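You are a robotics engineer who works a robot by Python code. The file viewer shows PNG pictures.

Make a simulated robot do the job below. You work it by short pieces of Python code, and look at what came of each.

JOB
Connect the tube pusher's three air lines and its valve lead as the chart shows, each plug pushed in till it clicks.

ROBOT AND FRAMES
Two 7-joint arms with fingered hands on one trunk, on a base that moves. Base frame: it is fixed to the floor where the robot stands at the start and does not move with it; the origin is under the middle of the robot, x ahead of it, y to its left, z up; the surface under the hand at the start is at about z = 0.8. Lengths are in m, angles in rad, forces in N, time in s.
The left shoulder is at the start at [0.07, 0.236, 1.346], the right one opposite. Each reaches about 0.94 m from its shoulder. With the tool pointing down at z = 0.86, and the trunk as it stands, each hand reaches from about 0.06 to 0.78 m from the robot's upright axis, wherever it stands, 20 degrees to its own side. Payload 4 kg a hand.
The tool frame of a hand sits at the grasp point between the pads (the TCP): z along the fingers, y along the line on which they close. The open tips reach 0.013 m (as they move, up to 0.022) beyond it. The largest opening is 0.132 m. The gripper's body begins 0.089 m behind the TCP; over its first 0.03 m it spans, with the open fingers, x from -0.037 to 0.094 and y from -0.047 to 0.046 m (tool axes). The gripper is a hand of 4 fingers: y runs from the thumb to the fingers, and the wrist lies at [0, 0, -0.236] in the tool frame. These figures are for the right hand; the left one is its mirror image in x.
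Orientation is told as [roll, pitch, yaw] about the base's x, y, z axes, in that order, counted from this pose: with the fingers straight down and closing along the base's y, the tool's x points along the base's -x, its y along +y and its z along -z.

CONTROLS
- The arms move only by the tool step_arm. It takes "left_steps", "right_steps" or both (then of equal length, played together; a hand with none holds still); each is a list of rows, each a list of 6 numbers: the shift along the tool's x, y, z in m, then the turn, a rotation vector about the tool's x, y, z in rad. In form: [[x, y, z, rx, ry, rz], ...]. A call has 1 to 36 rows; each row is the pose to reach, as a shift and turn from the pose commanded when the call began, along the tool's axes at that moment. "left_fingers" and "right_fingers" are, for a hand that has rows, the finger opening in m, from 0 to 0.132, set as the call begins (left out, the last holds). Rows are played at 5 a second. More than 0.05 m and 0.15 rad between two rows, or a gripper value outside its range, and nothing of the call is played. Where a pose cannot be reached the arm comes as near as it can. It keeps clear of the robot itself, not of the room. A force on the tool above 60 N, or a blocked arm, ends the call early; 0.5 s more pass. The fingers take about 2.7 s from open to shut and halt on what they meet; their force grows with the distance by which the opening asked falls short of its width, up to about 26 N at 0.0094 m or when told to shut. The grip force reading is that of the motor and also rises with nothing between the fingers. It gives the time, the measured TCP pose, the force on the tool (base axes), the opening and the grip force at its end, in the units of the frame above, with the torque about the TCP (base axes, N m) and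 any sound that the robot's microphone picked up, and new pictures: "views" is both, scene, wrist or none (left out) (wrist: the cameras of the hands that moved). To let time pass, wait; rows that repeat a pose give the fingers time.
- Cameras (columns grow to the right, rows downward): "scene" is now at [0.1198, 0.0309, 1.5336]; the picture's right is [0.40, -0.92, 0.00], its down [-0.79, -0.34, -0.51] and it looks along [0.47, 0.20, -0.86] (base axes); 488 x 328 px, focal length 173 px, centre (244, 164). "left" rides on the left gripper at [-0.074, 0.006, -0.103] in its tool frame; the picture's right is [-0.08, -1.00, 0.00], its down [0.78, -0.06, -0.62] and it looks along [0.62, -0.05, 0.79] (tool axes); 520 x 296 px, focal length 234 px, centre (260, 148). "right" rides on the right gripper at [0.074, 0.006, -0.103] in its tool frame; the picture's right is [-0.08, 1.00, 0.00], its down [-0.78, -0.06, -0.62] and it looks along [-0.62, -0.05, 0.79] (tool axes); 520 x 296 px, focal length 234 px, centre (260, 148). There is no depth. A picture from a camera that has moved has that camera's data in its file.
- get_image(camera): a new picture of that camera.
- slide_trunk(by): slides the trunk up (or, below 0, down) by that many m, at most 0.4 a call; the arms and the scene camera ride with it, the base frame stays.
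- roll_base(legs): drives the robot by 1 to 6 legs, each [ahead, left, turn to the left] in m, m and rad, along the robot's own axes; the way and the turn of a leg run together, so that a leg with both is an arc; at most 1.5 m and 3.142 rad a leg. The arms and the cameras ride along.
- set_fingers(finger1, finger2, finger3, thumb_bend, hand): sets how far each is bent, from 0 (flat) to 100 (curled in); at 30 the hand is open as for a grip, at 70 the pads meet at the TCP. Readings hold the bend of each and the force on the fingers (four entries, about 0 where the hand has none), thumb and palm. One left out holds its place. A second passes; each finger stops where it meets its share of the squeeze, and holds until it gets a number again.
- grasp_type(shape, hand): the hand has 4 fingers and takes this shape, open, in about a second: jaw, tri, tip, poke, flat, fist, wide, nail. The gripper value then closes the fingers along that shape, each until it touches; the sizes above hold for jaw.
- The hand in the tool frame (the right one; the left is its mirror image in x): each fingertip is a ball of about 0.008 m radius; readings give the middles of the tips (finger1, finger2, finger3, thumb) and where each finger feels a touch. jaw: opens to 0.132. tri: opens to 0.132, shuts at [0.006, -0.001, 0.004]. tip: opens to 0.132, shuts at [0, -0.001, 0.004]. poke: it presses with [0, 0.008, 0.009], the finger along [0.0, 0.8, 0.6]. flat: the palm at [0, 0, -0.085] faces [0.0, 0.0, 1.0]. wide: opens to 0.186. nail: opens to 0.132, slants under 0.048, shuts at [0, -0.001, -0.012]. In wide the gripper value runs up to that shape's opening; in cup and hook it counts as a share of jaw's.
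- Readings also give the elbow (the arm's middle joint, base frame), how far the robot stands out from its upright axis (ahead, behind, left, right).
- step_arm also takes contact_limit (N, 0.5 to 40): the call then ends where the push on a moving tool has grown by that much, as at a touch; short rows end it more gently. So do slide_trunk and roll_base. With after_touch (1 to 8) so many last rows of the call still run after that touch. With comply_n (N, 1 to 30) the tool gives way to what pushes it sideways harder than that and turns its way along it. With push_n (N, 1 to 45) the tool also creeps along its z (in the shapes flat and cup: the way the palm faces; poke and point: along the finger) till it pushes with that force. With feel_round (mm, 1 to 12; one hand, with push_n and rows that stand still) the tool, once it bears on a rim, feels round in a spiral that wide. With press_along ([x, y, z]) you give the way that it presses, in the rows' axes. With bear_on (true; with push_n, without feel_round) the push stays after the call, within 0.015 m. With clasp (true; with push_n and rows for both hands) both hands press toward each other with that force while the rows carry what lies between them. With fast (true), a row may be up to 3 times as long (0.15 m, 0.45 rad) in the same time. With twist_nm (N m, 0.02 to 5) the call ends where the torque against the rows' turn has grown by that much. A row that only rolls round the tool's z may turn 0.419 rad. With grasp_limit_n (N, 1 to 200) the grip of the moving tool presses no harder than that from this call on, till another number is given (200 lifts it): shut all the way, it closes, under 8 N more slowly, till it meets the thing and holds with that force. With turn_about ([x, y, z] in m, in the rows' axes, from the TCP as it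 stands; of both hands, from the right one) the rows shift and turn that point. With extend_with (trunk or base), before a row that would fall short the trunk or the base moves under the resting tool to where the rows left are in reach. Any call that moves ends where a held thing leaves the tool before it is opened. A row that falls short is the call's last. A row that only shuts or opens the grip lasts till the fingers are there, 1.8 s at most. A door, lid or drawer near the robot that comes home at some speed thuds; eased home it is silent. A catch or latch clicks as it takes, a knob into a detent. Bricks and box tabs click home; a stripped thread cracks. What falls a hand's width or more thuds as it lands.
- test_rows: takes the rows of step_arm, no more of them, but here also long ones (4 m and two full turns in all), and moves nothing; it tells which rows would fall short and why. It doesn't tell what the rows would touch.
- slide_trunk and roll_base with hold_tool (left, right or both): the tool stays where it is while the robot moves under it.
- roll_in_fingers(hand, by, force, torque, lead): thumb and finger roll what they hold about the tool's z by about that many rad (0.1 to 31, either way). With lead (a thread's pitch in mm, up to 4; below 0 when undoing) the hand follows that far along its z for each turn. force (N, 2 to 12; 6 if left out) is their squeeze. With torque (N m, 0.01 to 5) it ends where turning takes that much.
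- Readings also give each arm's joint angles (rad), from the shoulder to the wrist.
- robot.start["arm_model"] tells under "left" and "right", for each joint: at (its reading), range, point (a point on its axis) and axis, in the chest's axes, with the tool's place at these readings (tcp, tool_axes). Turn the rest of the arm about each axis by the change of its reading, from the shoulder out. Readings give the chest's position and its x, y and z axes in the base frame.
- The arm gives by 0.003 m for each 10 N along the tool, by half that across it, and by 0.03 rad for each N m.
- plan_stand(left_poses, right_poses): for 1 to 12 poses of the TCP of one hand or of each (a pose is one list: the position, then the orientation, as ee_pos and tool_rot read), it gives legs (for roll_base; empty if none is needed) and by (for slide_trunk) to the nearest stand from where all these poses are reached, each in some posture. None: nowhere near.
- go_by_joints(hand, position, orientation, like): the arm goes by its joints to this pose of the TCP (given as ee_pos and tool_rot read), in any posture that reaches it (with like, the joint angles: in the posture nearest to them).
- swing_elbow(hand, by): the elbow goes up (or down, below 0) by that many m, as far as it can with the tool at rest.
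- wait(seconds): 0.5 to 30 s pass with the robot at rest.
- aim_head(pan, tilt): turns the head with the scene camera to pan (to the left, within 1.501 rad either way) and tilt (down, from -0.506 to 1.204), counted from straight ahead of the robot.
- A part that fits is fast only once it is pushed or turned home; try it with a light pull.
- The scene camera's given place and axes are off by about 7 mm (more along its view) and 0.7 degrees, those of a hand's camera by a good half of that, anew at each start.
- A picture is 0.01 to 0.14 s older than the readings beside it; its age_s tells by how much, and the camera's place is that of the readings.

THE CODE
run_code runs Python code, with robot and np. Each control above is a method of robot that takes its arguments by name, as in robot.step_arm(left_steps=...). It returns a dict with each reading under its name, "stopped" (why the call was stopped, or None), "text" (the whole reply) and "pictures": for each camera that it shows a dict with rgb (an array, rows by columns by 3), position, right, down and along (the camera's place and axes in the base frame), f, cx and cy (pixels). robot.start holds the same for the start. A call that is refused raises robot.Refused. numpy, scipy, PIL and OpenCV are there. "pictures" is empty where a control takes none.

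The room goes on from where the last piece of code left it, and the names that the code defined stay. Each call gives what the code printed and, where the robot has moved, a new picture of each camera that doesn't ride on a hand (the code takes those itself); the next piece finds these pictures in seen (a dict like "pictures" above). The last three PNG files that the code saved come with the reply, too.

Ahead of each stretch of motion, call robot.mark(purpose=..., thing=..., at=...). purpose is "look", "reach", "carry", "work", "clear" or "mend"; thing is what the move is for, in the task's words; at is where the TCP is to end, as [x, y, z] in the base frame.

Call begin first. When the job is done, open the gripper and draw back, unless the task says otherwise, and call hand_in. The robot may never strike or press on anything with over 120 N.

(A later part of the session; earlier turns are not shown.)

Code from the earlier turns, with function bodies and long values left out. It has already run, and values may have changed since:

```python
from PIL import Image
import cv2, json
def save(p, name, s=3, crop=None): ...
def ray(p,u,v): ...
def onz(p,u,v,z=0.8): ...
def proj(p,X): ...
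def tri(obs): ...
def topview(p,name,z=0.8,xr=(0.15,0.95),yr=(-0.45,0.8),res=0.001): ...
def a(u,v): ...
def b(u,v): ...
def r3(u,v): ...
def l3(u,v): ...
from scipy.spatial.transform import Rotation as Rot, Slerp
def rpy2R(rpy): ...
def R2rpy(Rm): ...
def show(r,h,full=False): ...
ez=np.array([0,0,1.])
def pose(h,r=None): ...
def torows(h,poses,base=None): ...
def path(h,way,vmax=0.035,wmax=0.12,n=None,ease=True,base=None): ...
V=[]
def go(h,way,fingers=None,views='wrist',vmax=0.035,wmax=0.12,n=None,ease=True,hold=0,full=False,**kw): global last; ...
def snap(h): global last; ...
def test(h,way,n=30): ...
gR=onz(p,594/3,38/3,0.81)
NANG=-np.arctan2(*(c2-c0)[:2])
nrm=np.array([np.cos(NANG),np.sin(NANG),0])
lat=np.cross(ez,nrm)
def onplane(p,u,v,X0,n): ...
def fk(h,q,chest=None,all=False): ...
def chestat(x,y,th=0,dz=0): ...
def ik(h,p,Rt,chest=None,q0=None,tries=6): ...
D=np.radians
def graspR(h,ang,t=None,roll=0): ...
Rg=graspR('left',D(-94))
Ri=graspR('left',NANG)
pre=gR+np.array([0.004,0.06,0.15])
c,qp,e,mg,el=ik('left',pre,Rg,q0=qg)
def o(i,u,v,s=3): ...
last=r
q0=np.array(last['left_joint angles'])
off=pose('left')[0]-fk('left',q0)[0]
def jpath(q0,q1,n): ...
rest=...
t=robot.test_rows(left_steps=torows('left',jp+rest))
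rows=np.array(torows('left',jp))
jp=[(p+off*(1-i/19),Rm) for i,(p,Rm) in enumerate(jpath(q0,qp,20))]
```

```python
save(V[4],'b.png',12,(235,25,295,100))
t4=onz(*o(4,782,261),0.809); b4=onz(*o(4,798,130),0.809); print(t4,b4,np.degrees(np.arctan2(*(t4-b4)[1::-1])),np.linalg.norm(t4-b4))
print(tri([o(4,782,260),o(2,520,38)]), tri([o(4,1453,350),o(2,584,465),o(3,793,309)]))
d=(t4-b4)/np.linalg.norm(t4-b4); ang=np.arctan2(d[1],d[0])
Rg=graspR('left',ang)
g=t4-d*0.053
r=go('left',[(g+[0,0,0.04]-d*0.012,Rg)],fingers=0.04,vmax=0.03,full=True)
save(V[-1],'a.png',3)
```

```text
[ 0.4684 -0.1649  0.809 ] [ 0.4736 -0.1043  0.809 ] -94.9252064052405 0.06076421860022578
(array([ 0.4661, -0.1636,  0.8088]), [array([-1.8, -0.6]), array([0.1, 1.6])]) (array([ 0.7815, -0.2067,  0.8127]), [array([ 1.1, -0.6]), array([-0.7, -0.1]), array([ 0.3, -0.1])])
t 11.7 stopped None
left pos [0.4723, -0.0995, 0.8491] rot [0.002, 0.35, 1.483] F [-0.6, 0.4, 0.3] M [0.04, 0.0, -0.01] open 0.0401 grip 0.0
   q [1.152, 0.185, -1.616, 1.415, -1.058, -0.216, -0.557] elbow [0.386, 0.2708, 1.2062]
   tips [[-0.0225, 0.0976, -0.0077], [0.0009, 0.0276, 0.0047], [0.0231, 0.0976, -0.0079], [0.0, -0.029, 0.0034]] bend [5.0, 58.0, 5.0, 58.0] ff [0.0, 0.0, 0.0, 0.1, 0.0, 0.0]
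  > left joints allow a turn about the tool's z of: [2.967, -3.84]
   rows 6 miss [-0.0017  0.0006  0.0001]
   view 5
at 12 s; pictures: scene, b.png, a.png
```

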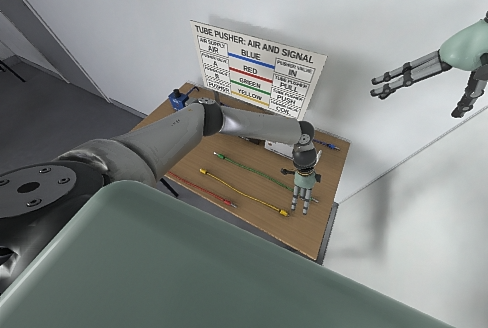

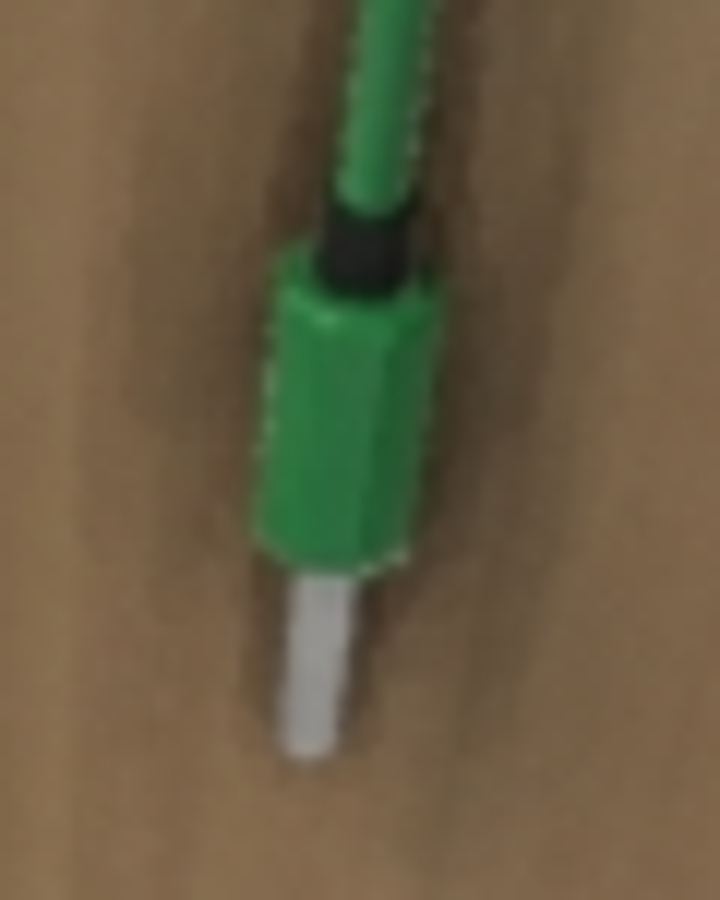

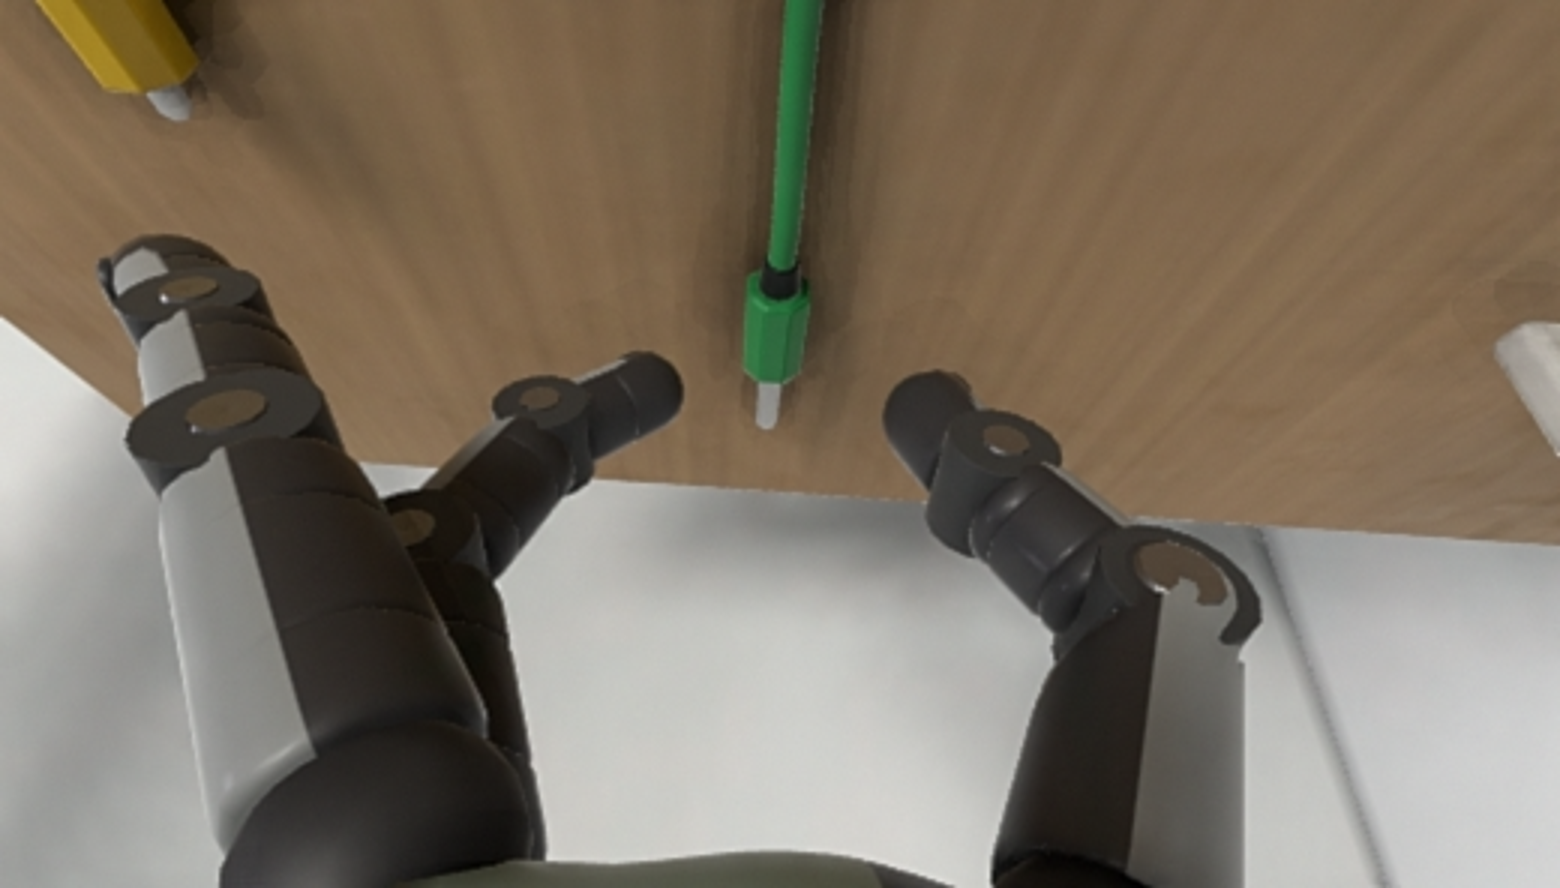

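```python
def zoom(p,name,c,half=(40,30),s=14,marks=(),circles=(),grid=True,gain=1.0):
    x0=int(max(0,c[0]-half[0]));y0=int(max(0,c[1]-half[1]));x1=int(min(p['rgb'].shape[1],c[0]+half[0]));y1=int(min(p['rgb'].shape[0],c[1]+half[1]))
    im=np.asarray(p['rgb']).astype(np.float32)[y0:y1,x0:x1]
    if gain!=1.0: im=255*(im/255)**(1/gain)
    im=cv2.resize(im.astype(np.uint8),None,fx=s,fy=s,interpolation=cv2.INTER_CUBIC); im=np.ascontiguousarray(im)
    T=lambda q:(int(round((q[0]-x0)*s)),int(round((q[1]-y0)*s)))
    if grid:
        for x in range((x0//5+1)*5,x1,5):
            cv2.line(im,(T((x,0))[0],0),(T((x,0))[0],8),(255,255,0),1)
            if x%10==0: cv2.putText(im,str(x),(T((x,0))[0]-14,22),0,0.45,(255,255,0),1)
        for y in range((y0//5+1)*5,y1,5):
            cv2.line(im,(0,T((0,y))[1]),(8,T((0,y))[1]),(255,255,0),1)
            if y%10==0: cv2.putText(im,str(y),(10,T((0,y))[1]+5),0,0.45,(255,255,0),1)
    for m in marks: cv2.drawMarker(im,T(m),(255,0,255),cv2.MARKER_CROSS,12,1)
    for q,rr in circles: cv2.circle(im,T(q),int(rr*s),(0,255,255),1)
    Image.fromarray(im).save(name); print(name,'origin',x0,y0,'scale',s)
p=V[5]; tp,tR=p['tcp']
print('cam in tool',tR.T@(p['position']-tp),tR.T@p['right'],tR.T@p['down'],tR.T@p['along'])
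circ=[]
for f in ([0.0003,0.0278,0.005],[0,-0.029,0.0036]):
    X=tp+tR@np.array(f); circ.append((proj(p,X),0.008*p['f']/((X-p['position'])@p['along'])))
print(circ)
zoom(p,'a.png',(262,120),(68,38),12,circles=circ,gain=1.4)
```

```text
cam in tool [-0.0743  0.0046 -0.1028] [-0.0756 -0.9971  0.0006] [ 0.7836 -0.0598 -0.6183] [ 0.6166 -0.0464  0.7859]
[(array([208.2529, 130.6882]), np.float64(14.436250601755694)), (array([309.9724, 138.0546]), np.float64(14.287629398984617))]
a.png origin 194 82 scale 12
at 12 s; pictures: a.png
```

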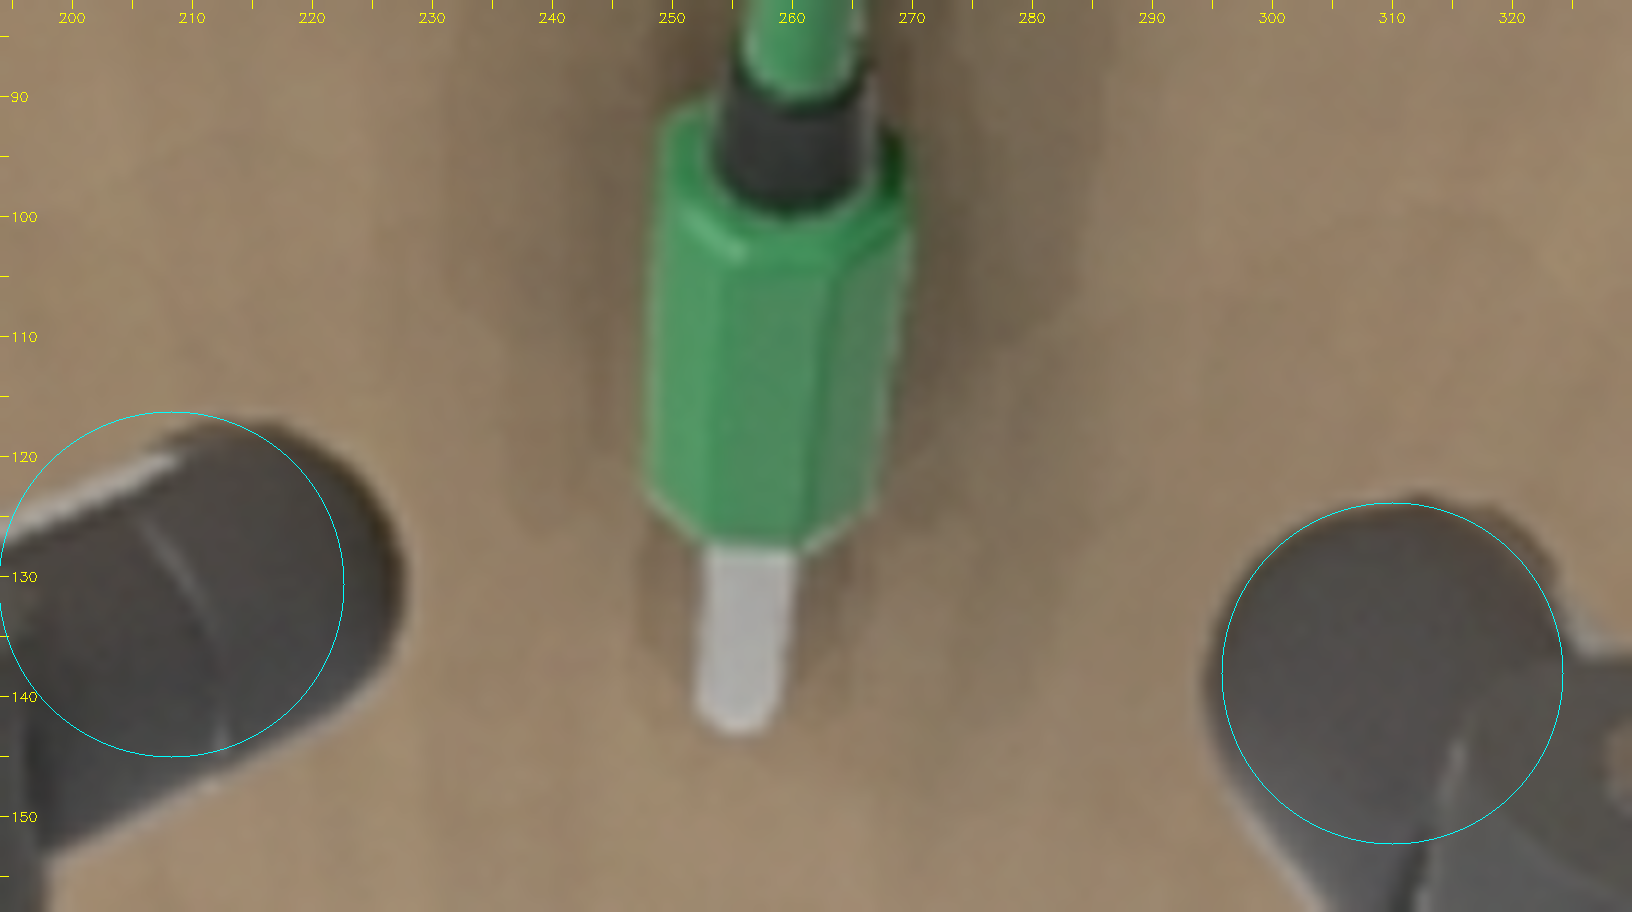

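```python
for i in (1,4,5):
    p=V[i]; tp,tR=p['tcp']; print(i,tR.T@(p['position']-tp),tR.T@p['along'],tR.T@p['right'])
F,e=tri([(V[4],262.4,72.9),(V[5],256.7,127.5)]);print('front top',F,e)
Bk,e=tri([(V[4],264.6,52.1),(V[5],259.3,104.0)]);print('rear top',Bk,e)
T,e=tri([(V[4],260.5,88.3),(V[5],255.4,143.2)]);print('tip top',T,e)
print(np.linalg.norm((F-Bk)[:2]),np.linalg.norm((T-F)[:2]))
print('width',np.linalg.norm(onz(V[5],248.9,98,0.811)-onz(V[5],270.2,99.5,0.811)),'stem',np.linalg.norm(onz(V[5],252.4,135,0.809)-onz(V[5],259.9,135.5,0.809)))
```

```text
1 [-0.0751  0.0053 -0.103 ] [ 0.6164 -0.0469  0.7861] [-0.0772 -0.997   0.001 ]
4 [-0.0739  0.0053 -0.1038] [ 0.6146 -0.0479  0.7874] [-0.0782 -0.997   0.0004]
5 [-0.0743  0.0046 -0.1028] [ 0.6166 -0.0464  0.7859] [-0.0756 -0.9971  0.0006]
front top [ 0.4696 -0.1414  0.8104] [array([-0.6, -0.1]), array([1. , 0.2])]
rear top [ 0.472  -0.112   0.8127] [array([-0.4, -0.1]), array([0.7, 0.1])]
tip top [ 0.4675 -0.1682  0.8076] [array([-0.5, -0.1]), array([0.8, 0.1])]
0.029450006486277894 0.026935782313600012
width 0.014129959117419641 stem 0.006240644159097675
at 12 s; pictures: none, as the robot has not moved
```

```python
def play(h,poses,fingers=None,views='wrist',full=False,**kw):
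    global last
    args={h+'_steps':torows(h,poses),'views':views,**kw}
    if fingers is not None: args[h+'_fingers']=fingers
    r=robot.step_arm(**args); last=r
    show(r,h,full); print('   rows',len(poses),'miss',np.array(r[h+'_ee_pos'])-poses[-1][0])
    if h in r['pictures']:
        p=r['pictures'][h]; p['tcp']=pose(h); p['h']=h; V.append(p); print('   view',len(V)-1)
    return r
F=onz(V[5],256.7,127.5,0.813); Bk=onz(V[5],259.3,104.0,0.813); print(F,Bk)
d=np.array([np.cos(D(-94.7)),np.sin(D(-94.7)),0]); Rg=graspR('left',D(-94.7))
g=F-d*0.022; g=g+Rg[:,1]*0.0015; print(g)
p0,_=pose('left')
ps=[(p0+(np.r_[g[:2],0.824]-p0)*s,Rg) for s in (0.3,0.65,1)]+[(np.r_[g[:2],z],Rg) for z in np.arange(0.821,0.8055,-0.0015)]
r=play('left',ps,contact_limit=2.5,full=True)
zoom(V[-1],'a.png',(262,135),(68,45),12,gain=1.3)
```

```text
[ 0.469  -0.1377  0.813 ] [ 0.4715 -0.1116  0.813 ]
[ 0.4693 -0.1157  0.813 ]
t 14.8 stopped stopped in row 10 (left hand): the force on the tool changed by as much as was asked; the commanded pose now lies on the row's line, as far along as the tool got
left pos [0.4701, -0.1161, 0.8142] rot [0.001, 0.35, 1.491] F [0.5, 0.7, 0.2] M [0.02, -0.02, -0.01] open 0.0402 grip 0.1
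   q [1.103, 0.122, -1.649, 1.307, -0.995, -0.227, -0.602] elbow [0.3813, 0.2485, 1.1875]
   tips [[-0.0227, 0.1021, -0.0117], [0.0009, 0.0276, 0.0047], [0.0227, 0.1019, -0.0121], [0.0, -0.029, 0.0034]] bend [2.0, 58.0, 2.0, 58.0] ff [0.1, 0.1, 0.0, 0.0, 0.4, 0.0]
  > left_touch: [-, -, -, [-0.0059, -0.0338, 0.0138]]
  > left joints allow a turn about the tool's z of: [2.967, -4.363]
  > stopped in row 10 (left hand): the force on the tool changed by as much as was asked; the commanded pose now lies on the row's line, as far along as the tool got
   rows 14 miss [ 0.0008 -0.0004  0.0082]
   view 6
a.png origin 194 90 scale 12
at 15 s; pictures: scene, a.png
```

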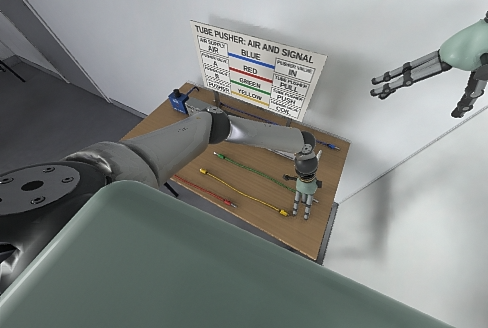

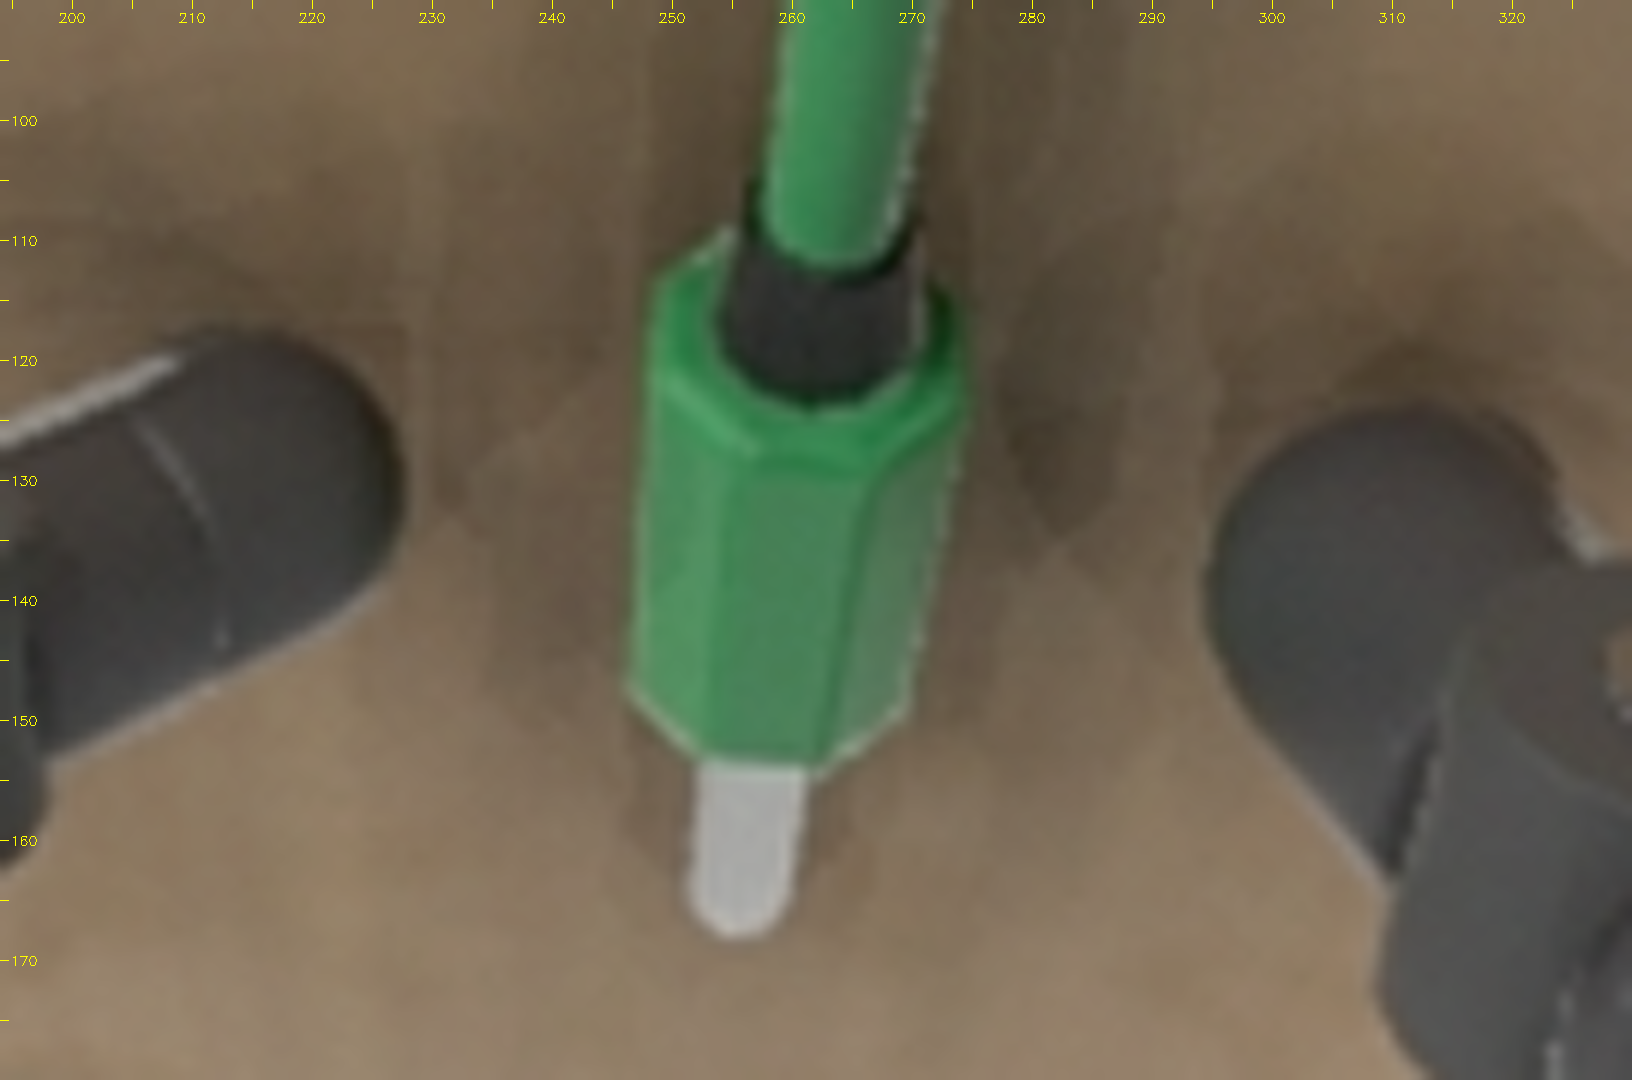

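```python
for nm,ob in dict(front=[(V[4],262.4,72.9),(V[5],256.7,127.5),(V[6],257.2,153.6)],rear=[(V[4],264.6,52.1),(V[5],259.3,104.0),(V[6],261.2,129.2)],tip=[(V[4],260.5,88.3),(V[5],255.4,143.2),(V[6],255.5,168.2)]).items():
    X,e=tri(ob); X2,e2=tri(ob[1:]); tp,tR=V[6]['tcp']; print(nm,X,e,'along',(X-tp)@d,'|',X2,(X2-tp)@d)
print('width',np.linalg.norm(onz(V[6],247.7,122,0.809)-onz(V[6],274.5,124,0.809)))
for z in (0.812,0.814): print(z,(onz(V[6],257.2,153.6,z)-tp)@d,(onz(V[6],261.2,129.2,z)-tp)@d)
```

```text
front [ 0.4698 -0.1419  0.8099] [array([-0.5, -0.1]), array([1.3, 0. ]), array([-0.6,  0.1])] along 0.0257136761136248 | [ 0.4695 -0.1411  0.8104] 0.024976065464778624
rear [ 0.4723 -0.1128  0.8118] [array([-0.1,  0. ]), array([ 1.2, -0.2]), array([-1.2,  0.2])] along -0.003479728966573964 | [ 0.4722 -0.1129  0.8117] -0.0033937972313599074
tip [ 0.4678 -0.1692  0.8067] [array([-0.3, -0. ]), array([ 1.2, -0.1]), array([-0.8,  0.2])] along 0.05309826183261465 | [ 0.4675 -0.1699  0.8063] 0.05378568441394585
width 0.014546303410509432
0.812 0.02196575159012719 -0.004097811275325338
0.814 0.018583457303874926 -0.006788764371512598
at 15 s; pictures: none, as the robot has not moved
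```

```python
r=robot.step_arm(left_steps=[[0]*6],left_fingers=0.0,views='wrist'); last=r; show(r,'left',True)
p=r['pictures']['left']; p['tcp']=pose('left'); p['h']='left'; V.append(p); print(len(V)-1)
zoom(V[-1],'a.png',(262,135),(68,45),12,gain=1.3)
save(p,'b.png',2)
```

```text
t 16.9 stopped None
left pos [0.4703, -0.1162, 0.8145] rot [0.002, 0.35, 1.491] F [-0.1, -0.1, 1.1] M [0.0, -0.02, 0.01] open 0.012 grip 26.4
   q [1.103, 0.122, -1.649, 1.306, -0.995, -0.227, -0.602] elbow [0.3813, 0.2485, 1.1875]
   tips [[-0.0229, 0.0945, -0.0066], [0.0, 0.0093, 0.004], [0.0224, 0.0948, -0.0056], [0.0001, -0.0159, 0.0029]] bend [9.0, 70.0, 9.0, 65.0] ff [0.0, 22.1, 0.1, 0.0, 20.2, 0.0]
  > left_touch: [-, [0.0003, 0.0034, 0.0051], -, [-0.0015, -0.0109, 0.0059]]
  > left joints allow a turn about the tool's z of: [2.967, -4.363]
7
a.png origin 194 90 scale 12
at 17 s; pictures: scene, a.png, b.png
```

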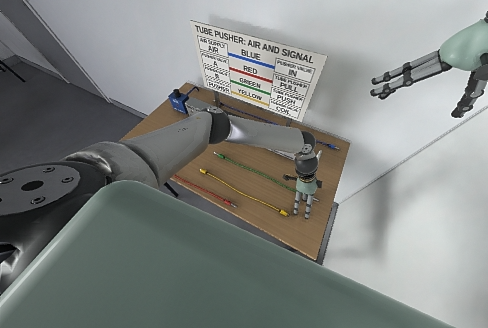

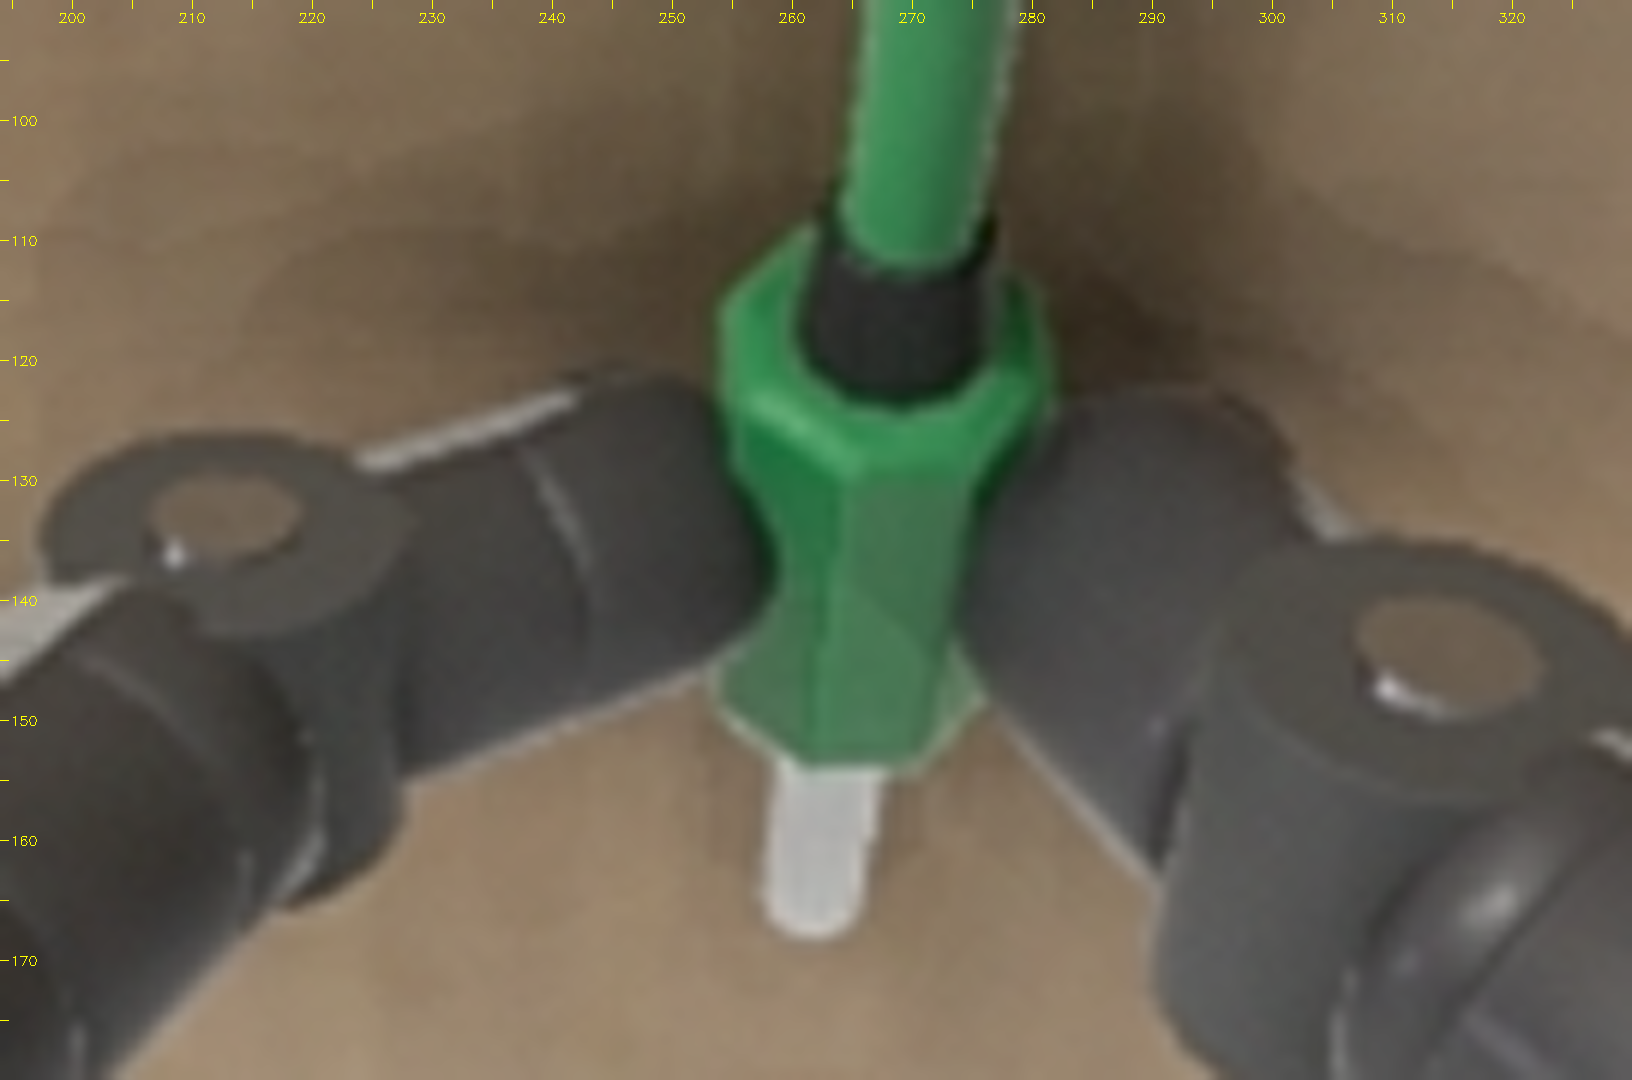

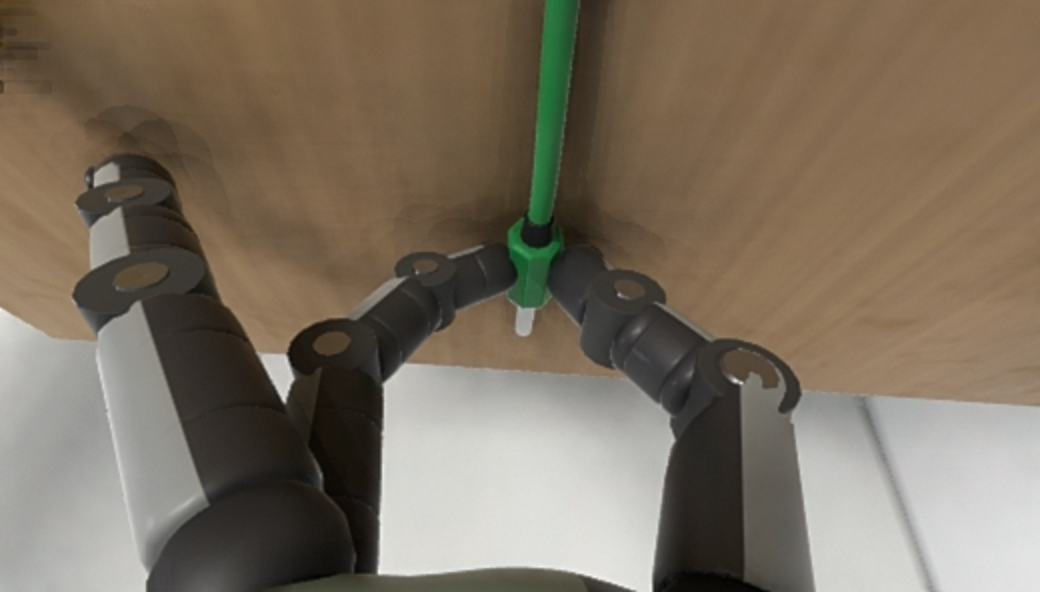

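```python
PUSH=np.array([0.640,0.126,0.848]); Ri=graspR('left',NANG)
tgt=PUSH-nrm*(0.053+0.05)+ez*0.012-lat*0.0037
robot.mark(purpose='carry',thing='green air line plug to TUBE PUSHER PUSH',at=list(map(float,PUSH-nrm*0.055+ez*0.008)))
p0,R_=pose('left')
r=go('left',[(p0+[0,0.003,0.03],R_),(np.array([0.495,0.0,0.875]),graspR('left',D(-50))),(tgt,Ri)],vmax=0.025,wmax=0.11,full=True)
save(V[-1],'a.png',3)
```

```text
t 18.5 stopped stopped in row 6 (left hand): the held thing left the tool; the commanded pose is now the measured one
left pos [0.473, -0.0926, 0.8616] rot [0.001, 0.35, 1.738] F [0.8, 0.1, 0.1] M [0.01, -0.02, 0.05] open 0.0 grip 0.1
   q [1.115, 0.237, -1.559, 1.536, -1.079, -0.368, -0.283] elbow [0.3795, 0.2879, 1.1968]
   tips [[-0.0229, 0.1014, -0.011], [0.0, 0.0049, 0.0057], [0.0225, 0.0996, -0.0102], [0.0002, -0.0116, 0.0042]] bend [3.0, 71.0, 3.0, 69.0] ff [0.1, 0.0, 0.0, 0.0, 0.0, 0.0]
  > left joints allow a turn about the tool's z of: [3.316, -3.491]
  > stopped in row 6 (left hand): the held thing left the tool; the commanded pose is now the measured one
   rows 18 miss [-0.064  -0.2234  0.0016]
   view 8
at 19 s; pictures: scene, a.png
```

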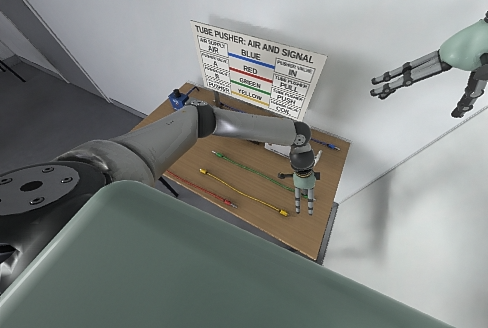

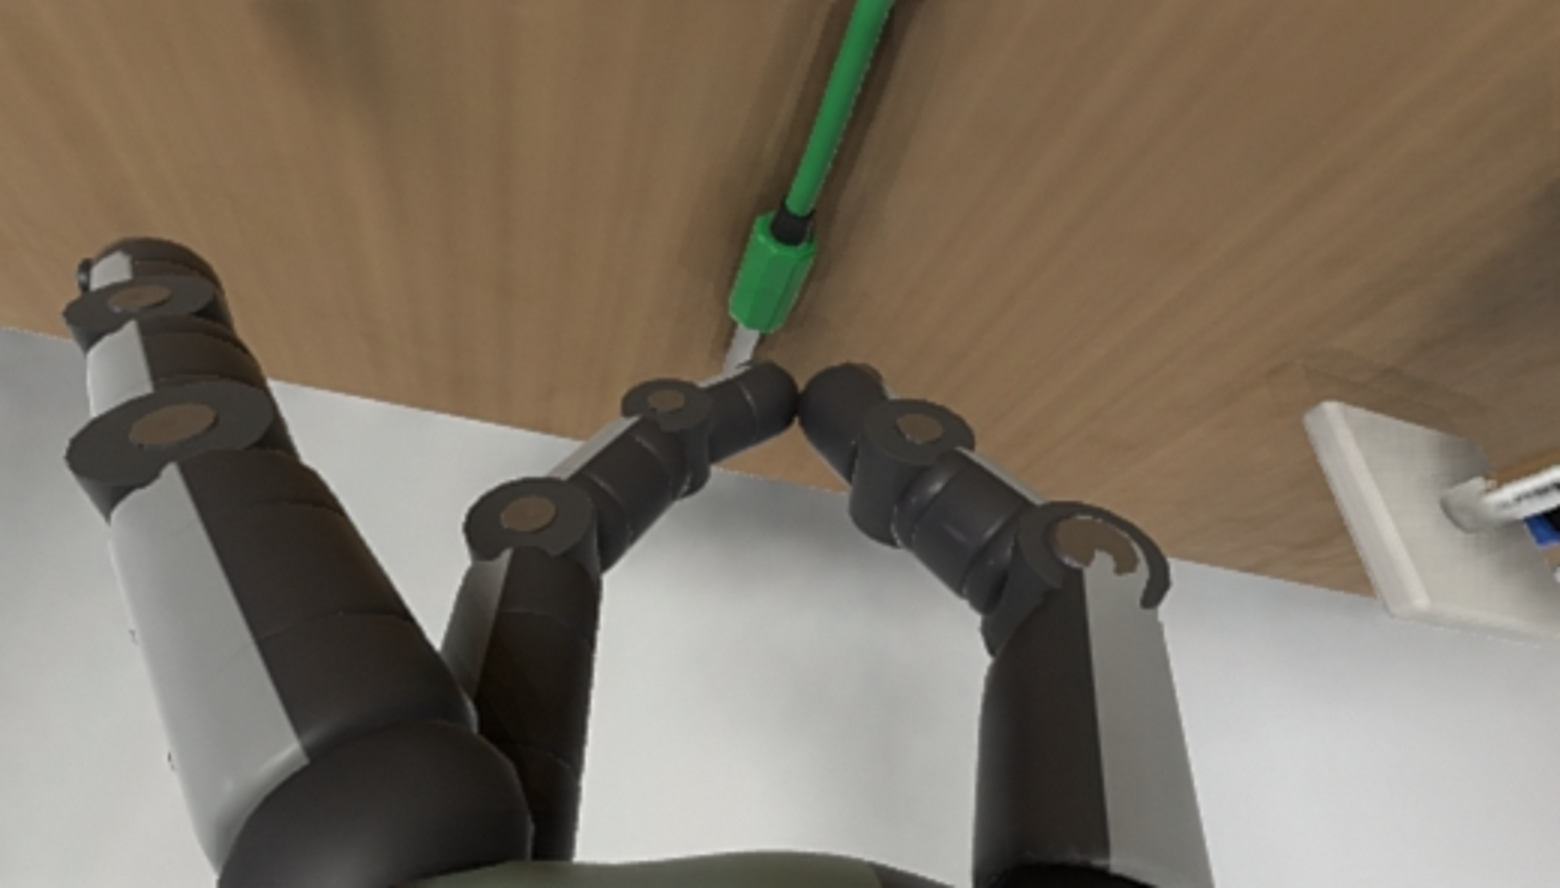

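```python
robot.mark(purpose='mend',thing='green air line, right plug: grip anew with the nails',at=[0.473,-0.116,0.80])
r=robot.grasp_type(shape='nail',hand='left'); last=r; show(r,'left',True)
p=snap('left'); save(p,'a.png',3)
zoom(p,'b.png',(256,100),(40,40),12,gain=1.3)
```

```text
t 19.4 stopped None
left pos [0.4728, -0.0915, 0.8619] rot [0.001, 0.35, 1.738] F [-0.5, -0.5, -0.1] M [0.02, -0.01, 0.02] open 0.1321 grip 0.2
   q [1.115, 0.239, -1.559, 1.538, -1.079, -0.368, -0.284] elbow [0.3795, 0.2879, 1.1968]
   tips [[-0.023, 0.1023, -0.0121], [0.0003, 0.0712, 0.0064], [0.0233, 0.1024, -0.0119], [0.0007, -0.0685, 0.0059]] bend [1.0, 32.0, 2.0, 32.0] ff [0.0, 0.0, 0.1, 0.0, 0.1, 0.0]
   view 9
b.png origin 216 60 scale 12
at 19 s; pictures: scene, a.png, b.png
```

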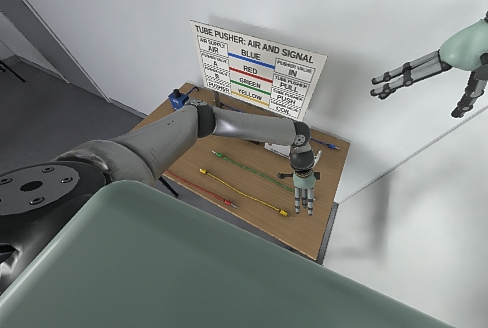

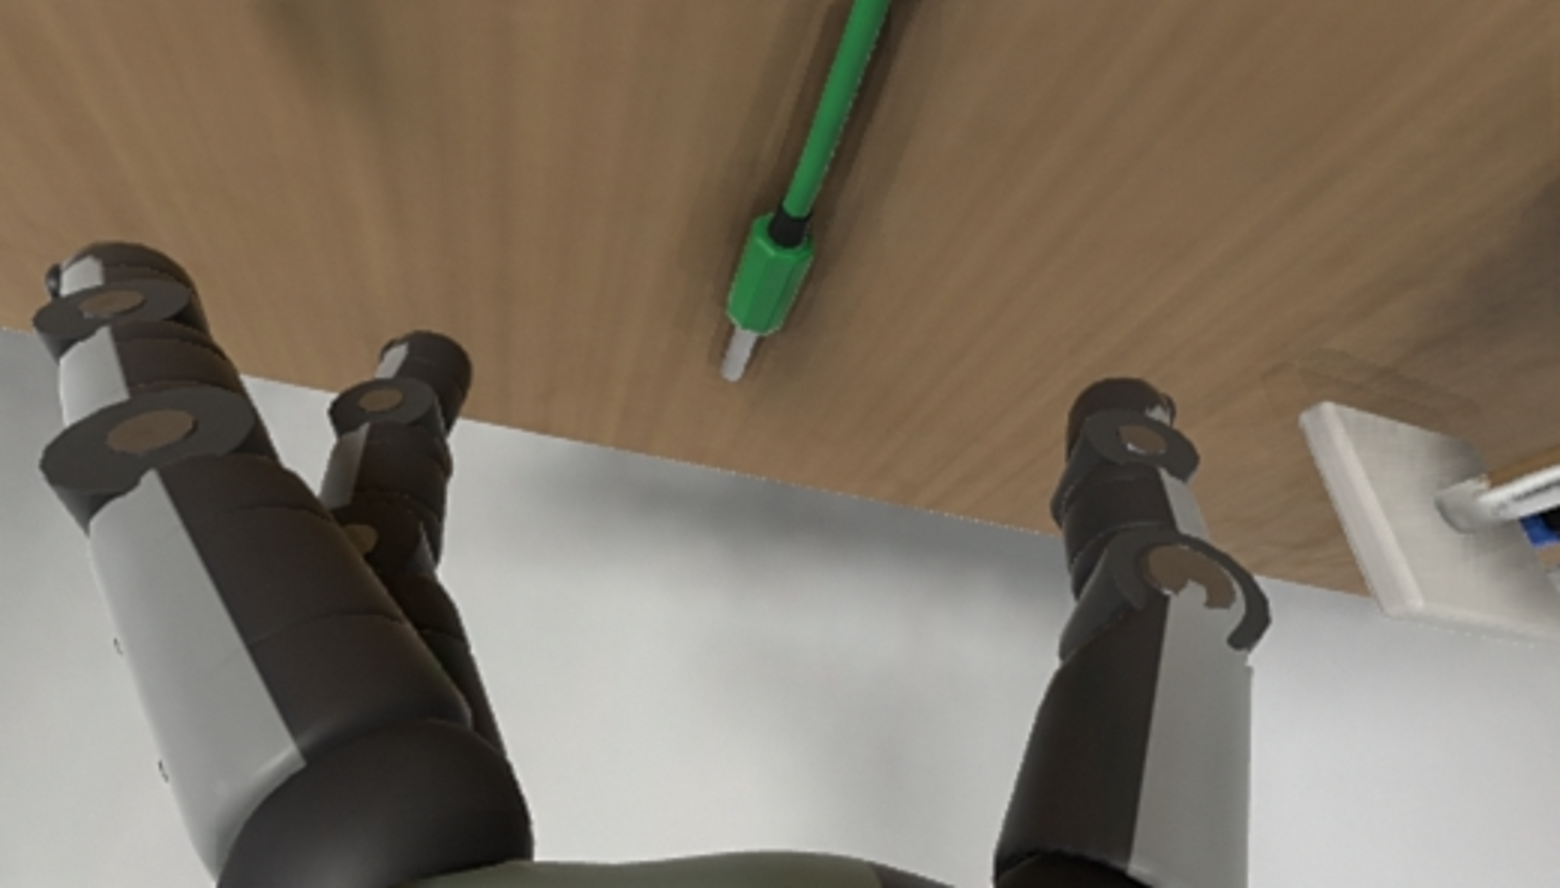

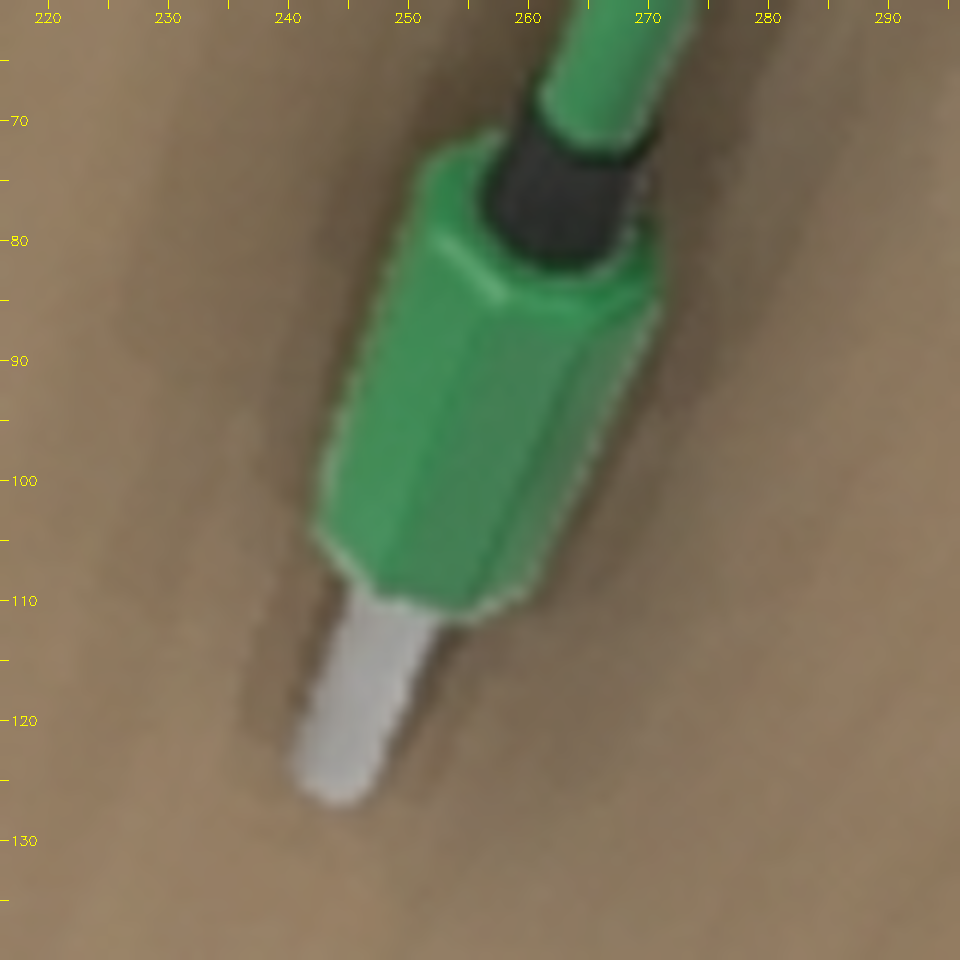

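```python
F=onz(V[9],251.5,110.6,0.811); Bk=onz(V[9],261.6,86.6,0.8115); T=onz(V[9],243.6,127.3,0.8068); print(F,Bk,T)
d=(T-Bk)*[1,1,0]; d/=np.linalg.norm(d); ang=np.arctan2(d[1],d[0]); print(np.degrees(ang))
Rg=graspR('left',ang,D(10))
g=F-d*0.024
r=go('left',[(np.r_[g[:2],0.828],Rg)],fingers=0.026,hold=5,full=True)
save(V[-1],'a.png',3)
```

```text
[ 0.4741 -0.1272  0.811 ] [ 0.4756 -0.1003  0.8115] [ 0.4727 -0.1559  0.8068]
-92.92958870755265
t 22.5 stopped None
left pos [0.4767, -0.1043, 0.8269] rot [-0.008, 0.174, 1.519] F [-0.2, -0.2, 0.1] M [-0.01, 0.01, 0.01] open 0.0271 grip 0.0
   q [1.162, 0.023, -1.663, 1.248, -1.169, -0.29, -0.473] elbow [0.39, 0.2131, 1.2041]
   tips [[-0.0233, 0.1025, -0.0119], [-0.0004, 0.0205, -0.0106], [0.0228, 0.1032, -0.0125], [-0.0003, -0.0234, -0.0113]] bend [1.0, 68.0, 1.0, 51.0] ff [0.0, 0.0, 0.0, 0.0, 0.0, 0.1]
  > left joints allow a turn about the tool's z of: [3.142, -3.84]
   rows 10 miss [ 0.0014 -0.0011 -0.0011]
   view 10
at 23 s; pictures: scene, a.png
```

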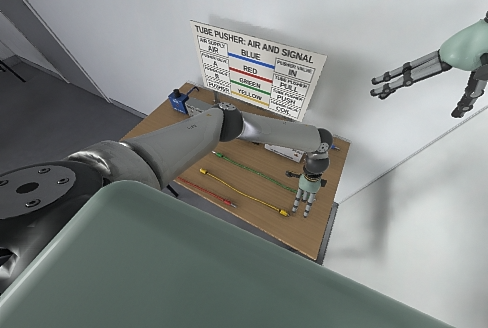

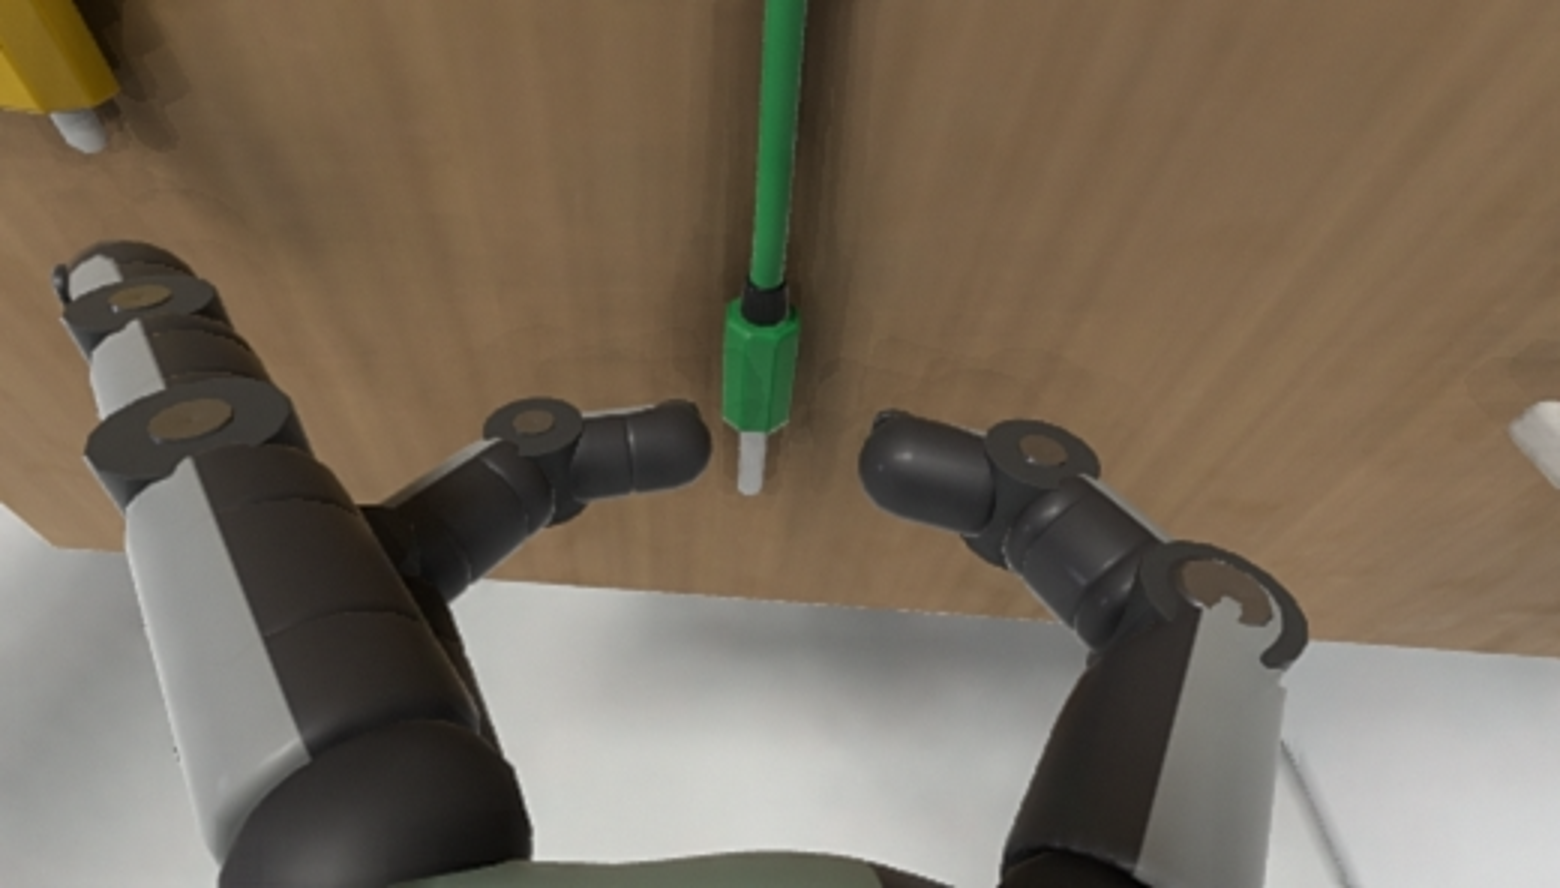

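```python
CAL={'left':dict(t=np.array([-0.001,0,-0.0045]),r=np.zeros(3)),'right':dict(t=np.zeros(3),r=np.zeros(3))}
def C(i):
    p=V[i] if not isinstance(i,dict) else i
    c=CAL.get(p['h']); 
    if c is None: return p
    M=np.stack([p['right'],p['down'],p['along']],1); q=dict(p)
    q['position']=p['position']+M@c['t']; M2=M@Rot.from_rotvec(c['r']).as_matrix()
    q['right'],q['down'],q['along']=M2.T; return q
ZT=0.7992
def plugmodel(c,d,w=0.0146,Lb=0.030,Ls=0.028,rs=0.0033,up=ez):
    """c: centre of the body's front face; returns polylines"""
    s=np.cross(up,d); s/=np.linalg.norm(s); u=np.cross(d,s)
    Rv=w/2/np.cos(np.pi/8); a=np.pi/8+np.arange(9)*np.pi/4
    ring=np.array([Rv*(np.cos(x)*s+np.sin(x)*u) for x in a]); aa=np.linspace(0,2*np.pi,17)
    st=np.array([rs*(np.cos(x)*s+np.sin(x)*u) for x in aa])
    return [c+ring[:4],c-d*Lb+ring,c+d*Ls+st]+[np.array([c+ring[k],c-d*Lb+ring[k]]) for k in range(4)]+[np.array([c+k*rs*s,c+d*Ls+k*rs*s]) for k in (-1,1)]
def zoom2(p,name,c,half=(45,45),s=12,lines=(),marks=(),gain=1.3):
    zoom(p,name,c,half,s,marks=[proj(p,m) for m in marks],gain=gain)
    x0=int(max(0,c[0]-half[0]));y0=int(max(0,c[1]-half[1]))
    im=np.array(Image.open(name))
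    for l in lines:
        q=np.array([(proj(p,X)-[x0,y0])*s for X in l]).round().astype(np.int32); cv2.polylines(im,[q],False,(255,0,255),1,cv2.LINE_AA)
    Image.fromarray(im).save(name)
for nm,ob in dict(front=[(C(4),262.4,72.9),(C(5),256.7,127.5),(C(6),257.2,153.6)],rear=[(C(4),264.6,52.1),(C(5),259.3,104.0),(C(6),261.2,129.2)],tip=[(C(4),260.5,88.3),(C(5),255.4,143.2),(C(6),255.5,168.2)]).items():
    print(nm,*tri(ob))
F=onz(C(9),251.5,110.6,ZT+0.0146); T=onz(C(9),243.6,127.3,ZT+0.0106); Bk=onz(C(9),261.6,86.6,ZT+0.0146); print(F,T,Bk)
c=F-ez*0.0073
zoom2(C(10),'a.png',(258,135),lines=plugmodel(c,d))
```

```text
front [ 0.4689 -0.1382  0.8122] [array([-0.4, -0.1]), array([1.2, 0.1]), array([-0.6,  0.1])]
rear [ 0.4713 -0.1091  0.8141] [array([-0.1,  0. ]), array([ 1.1, -0.1]), array([-1.2,  0.2])]
tip [ 0.4668 -0.1655  0.8091] [array([-0.3, -0. ]), array([ 1.1, -0.1]), array([-0.8,  0.2])]
[ 0.4722 -0.1232  0.8138] [ 0.4708 -0.1516  0.8098] [ 0.4738 -0.0969  0.8138]
a.png origin 213 90 scale 12
at 23 s; pictures: a.png
```

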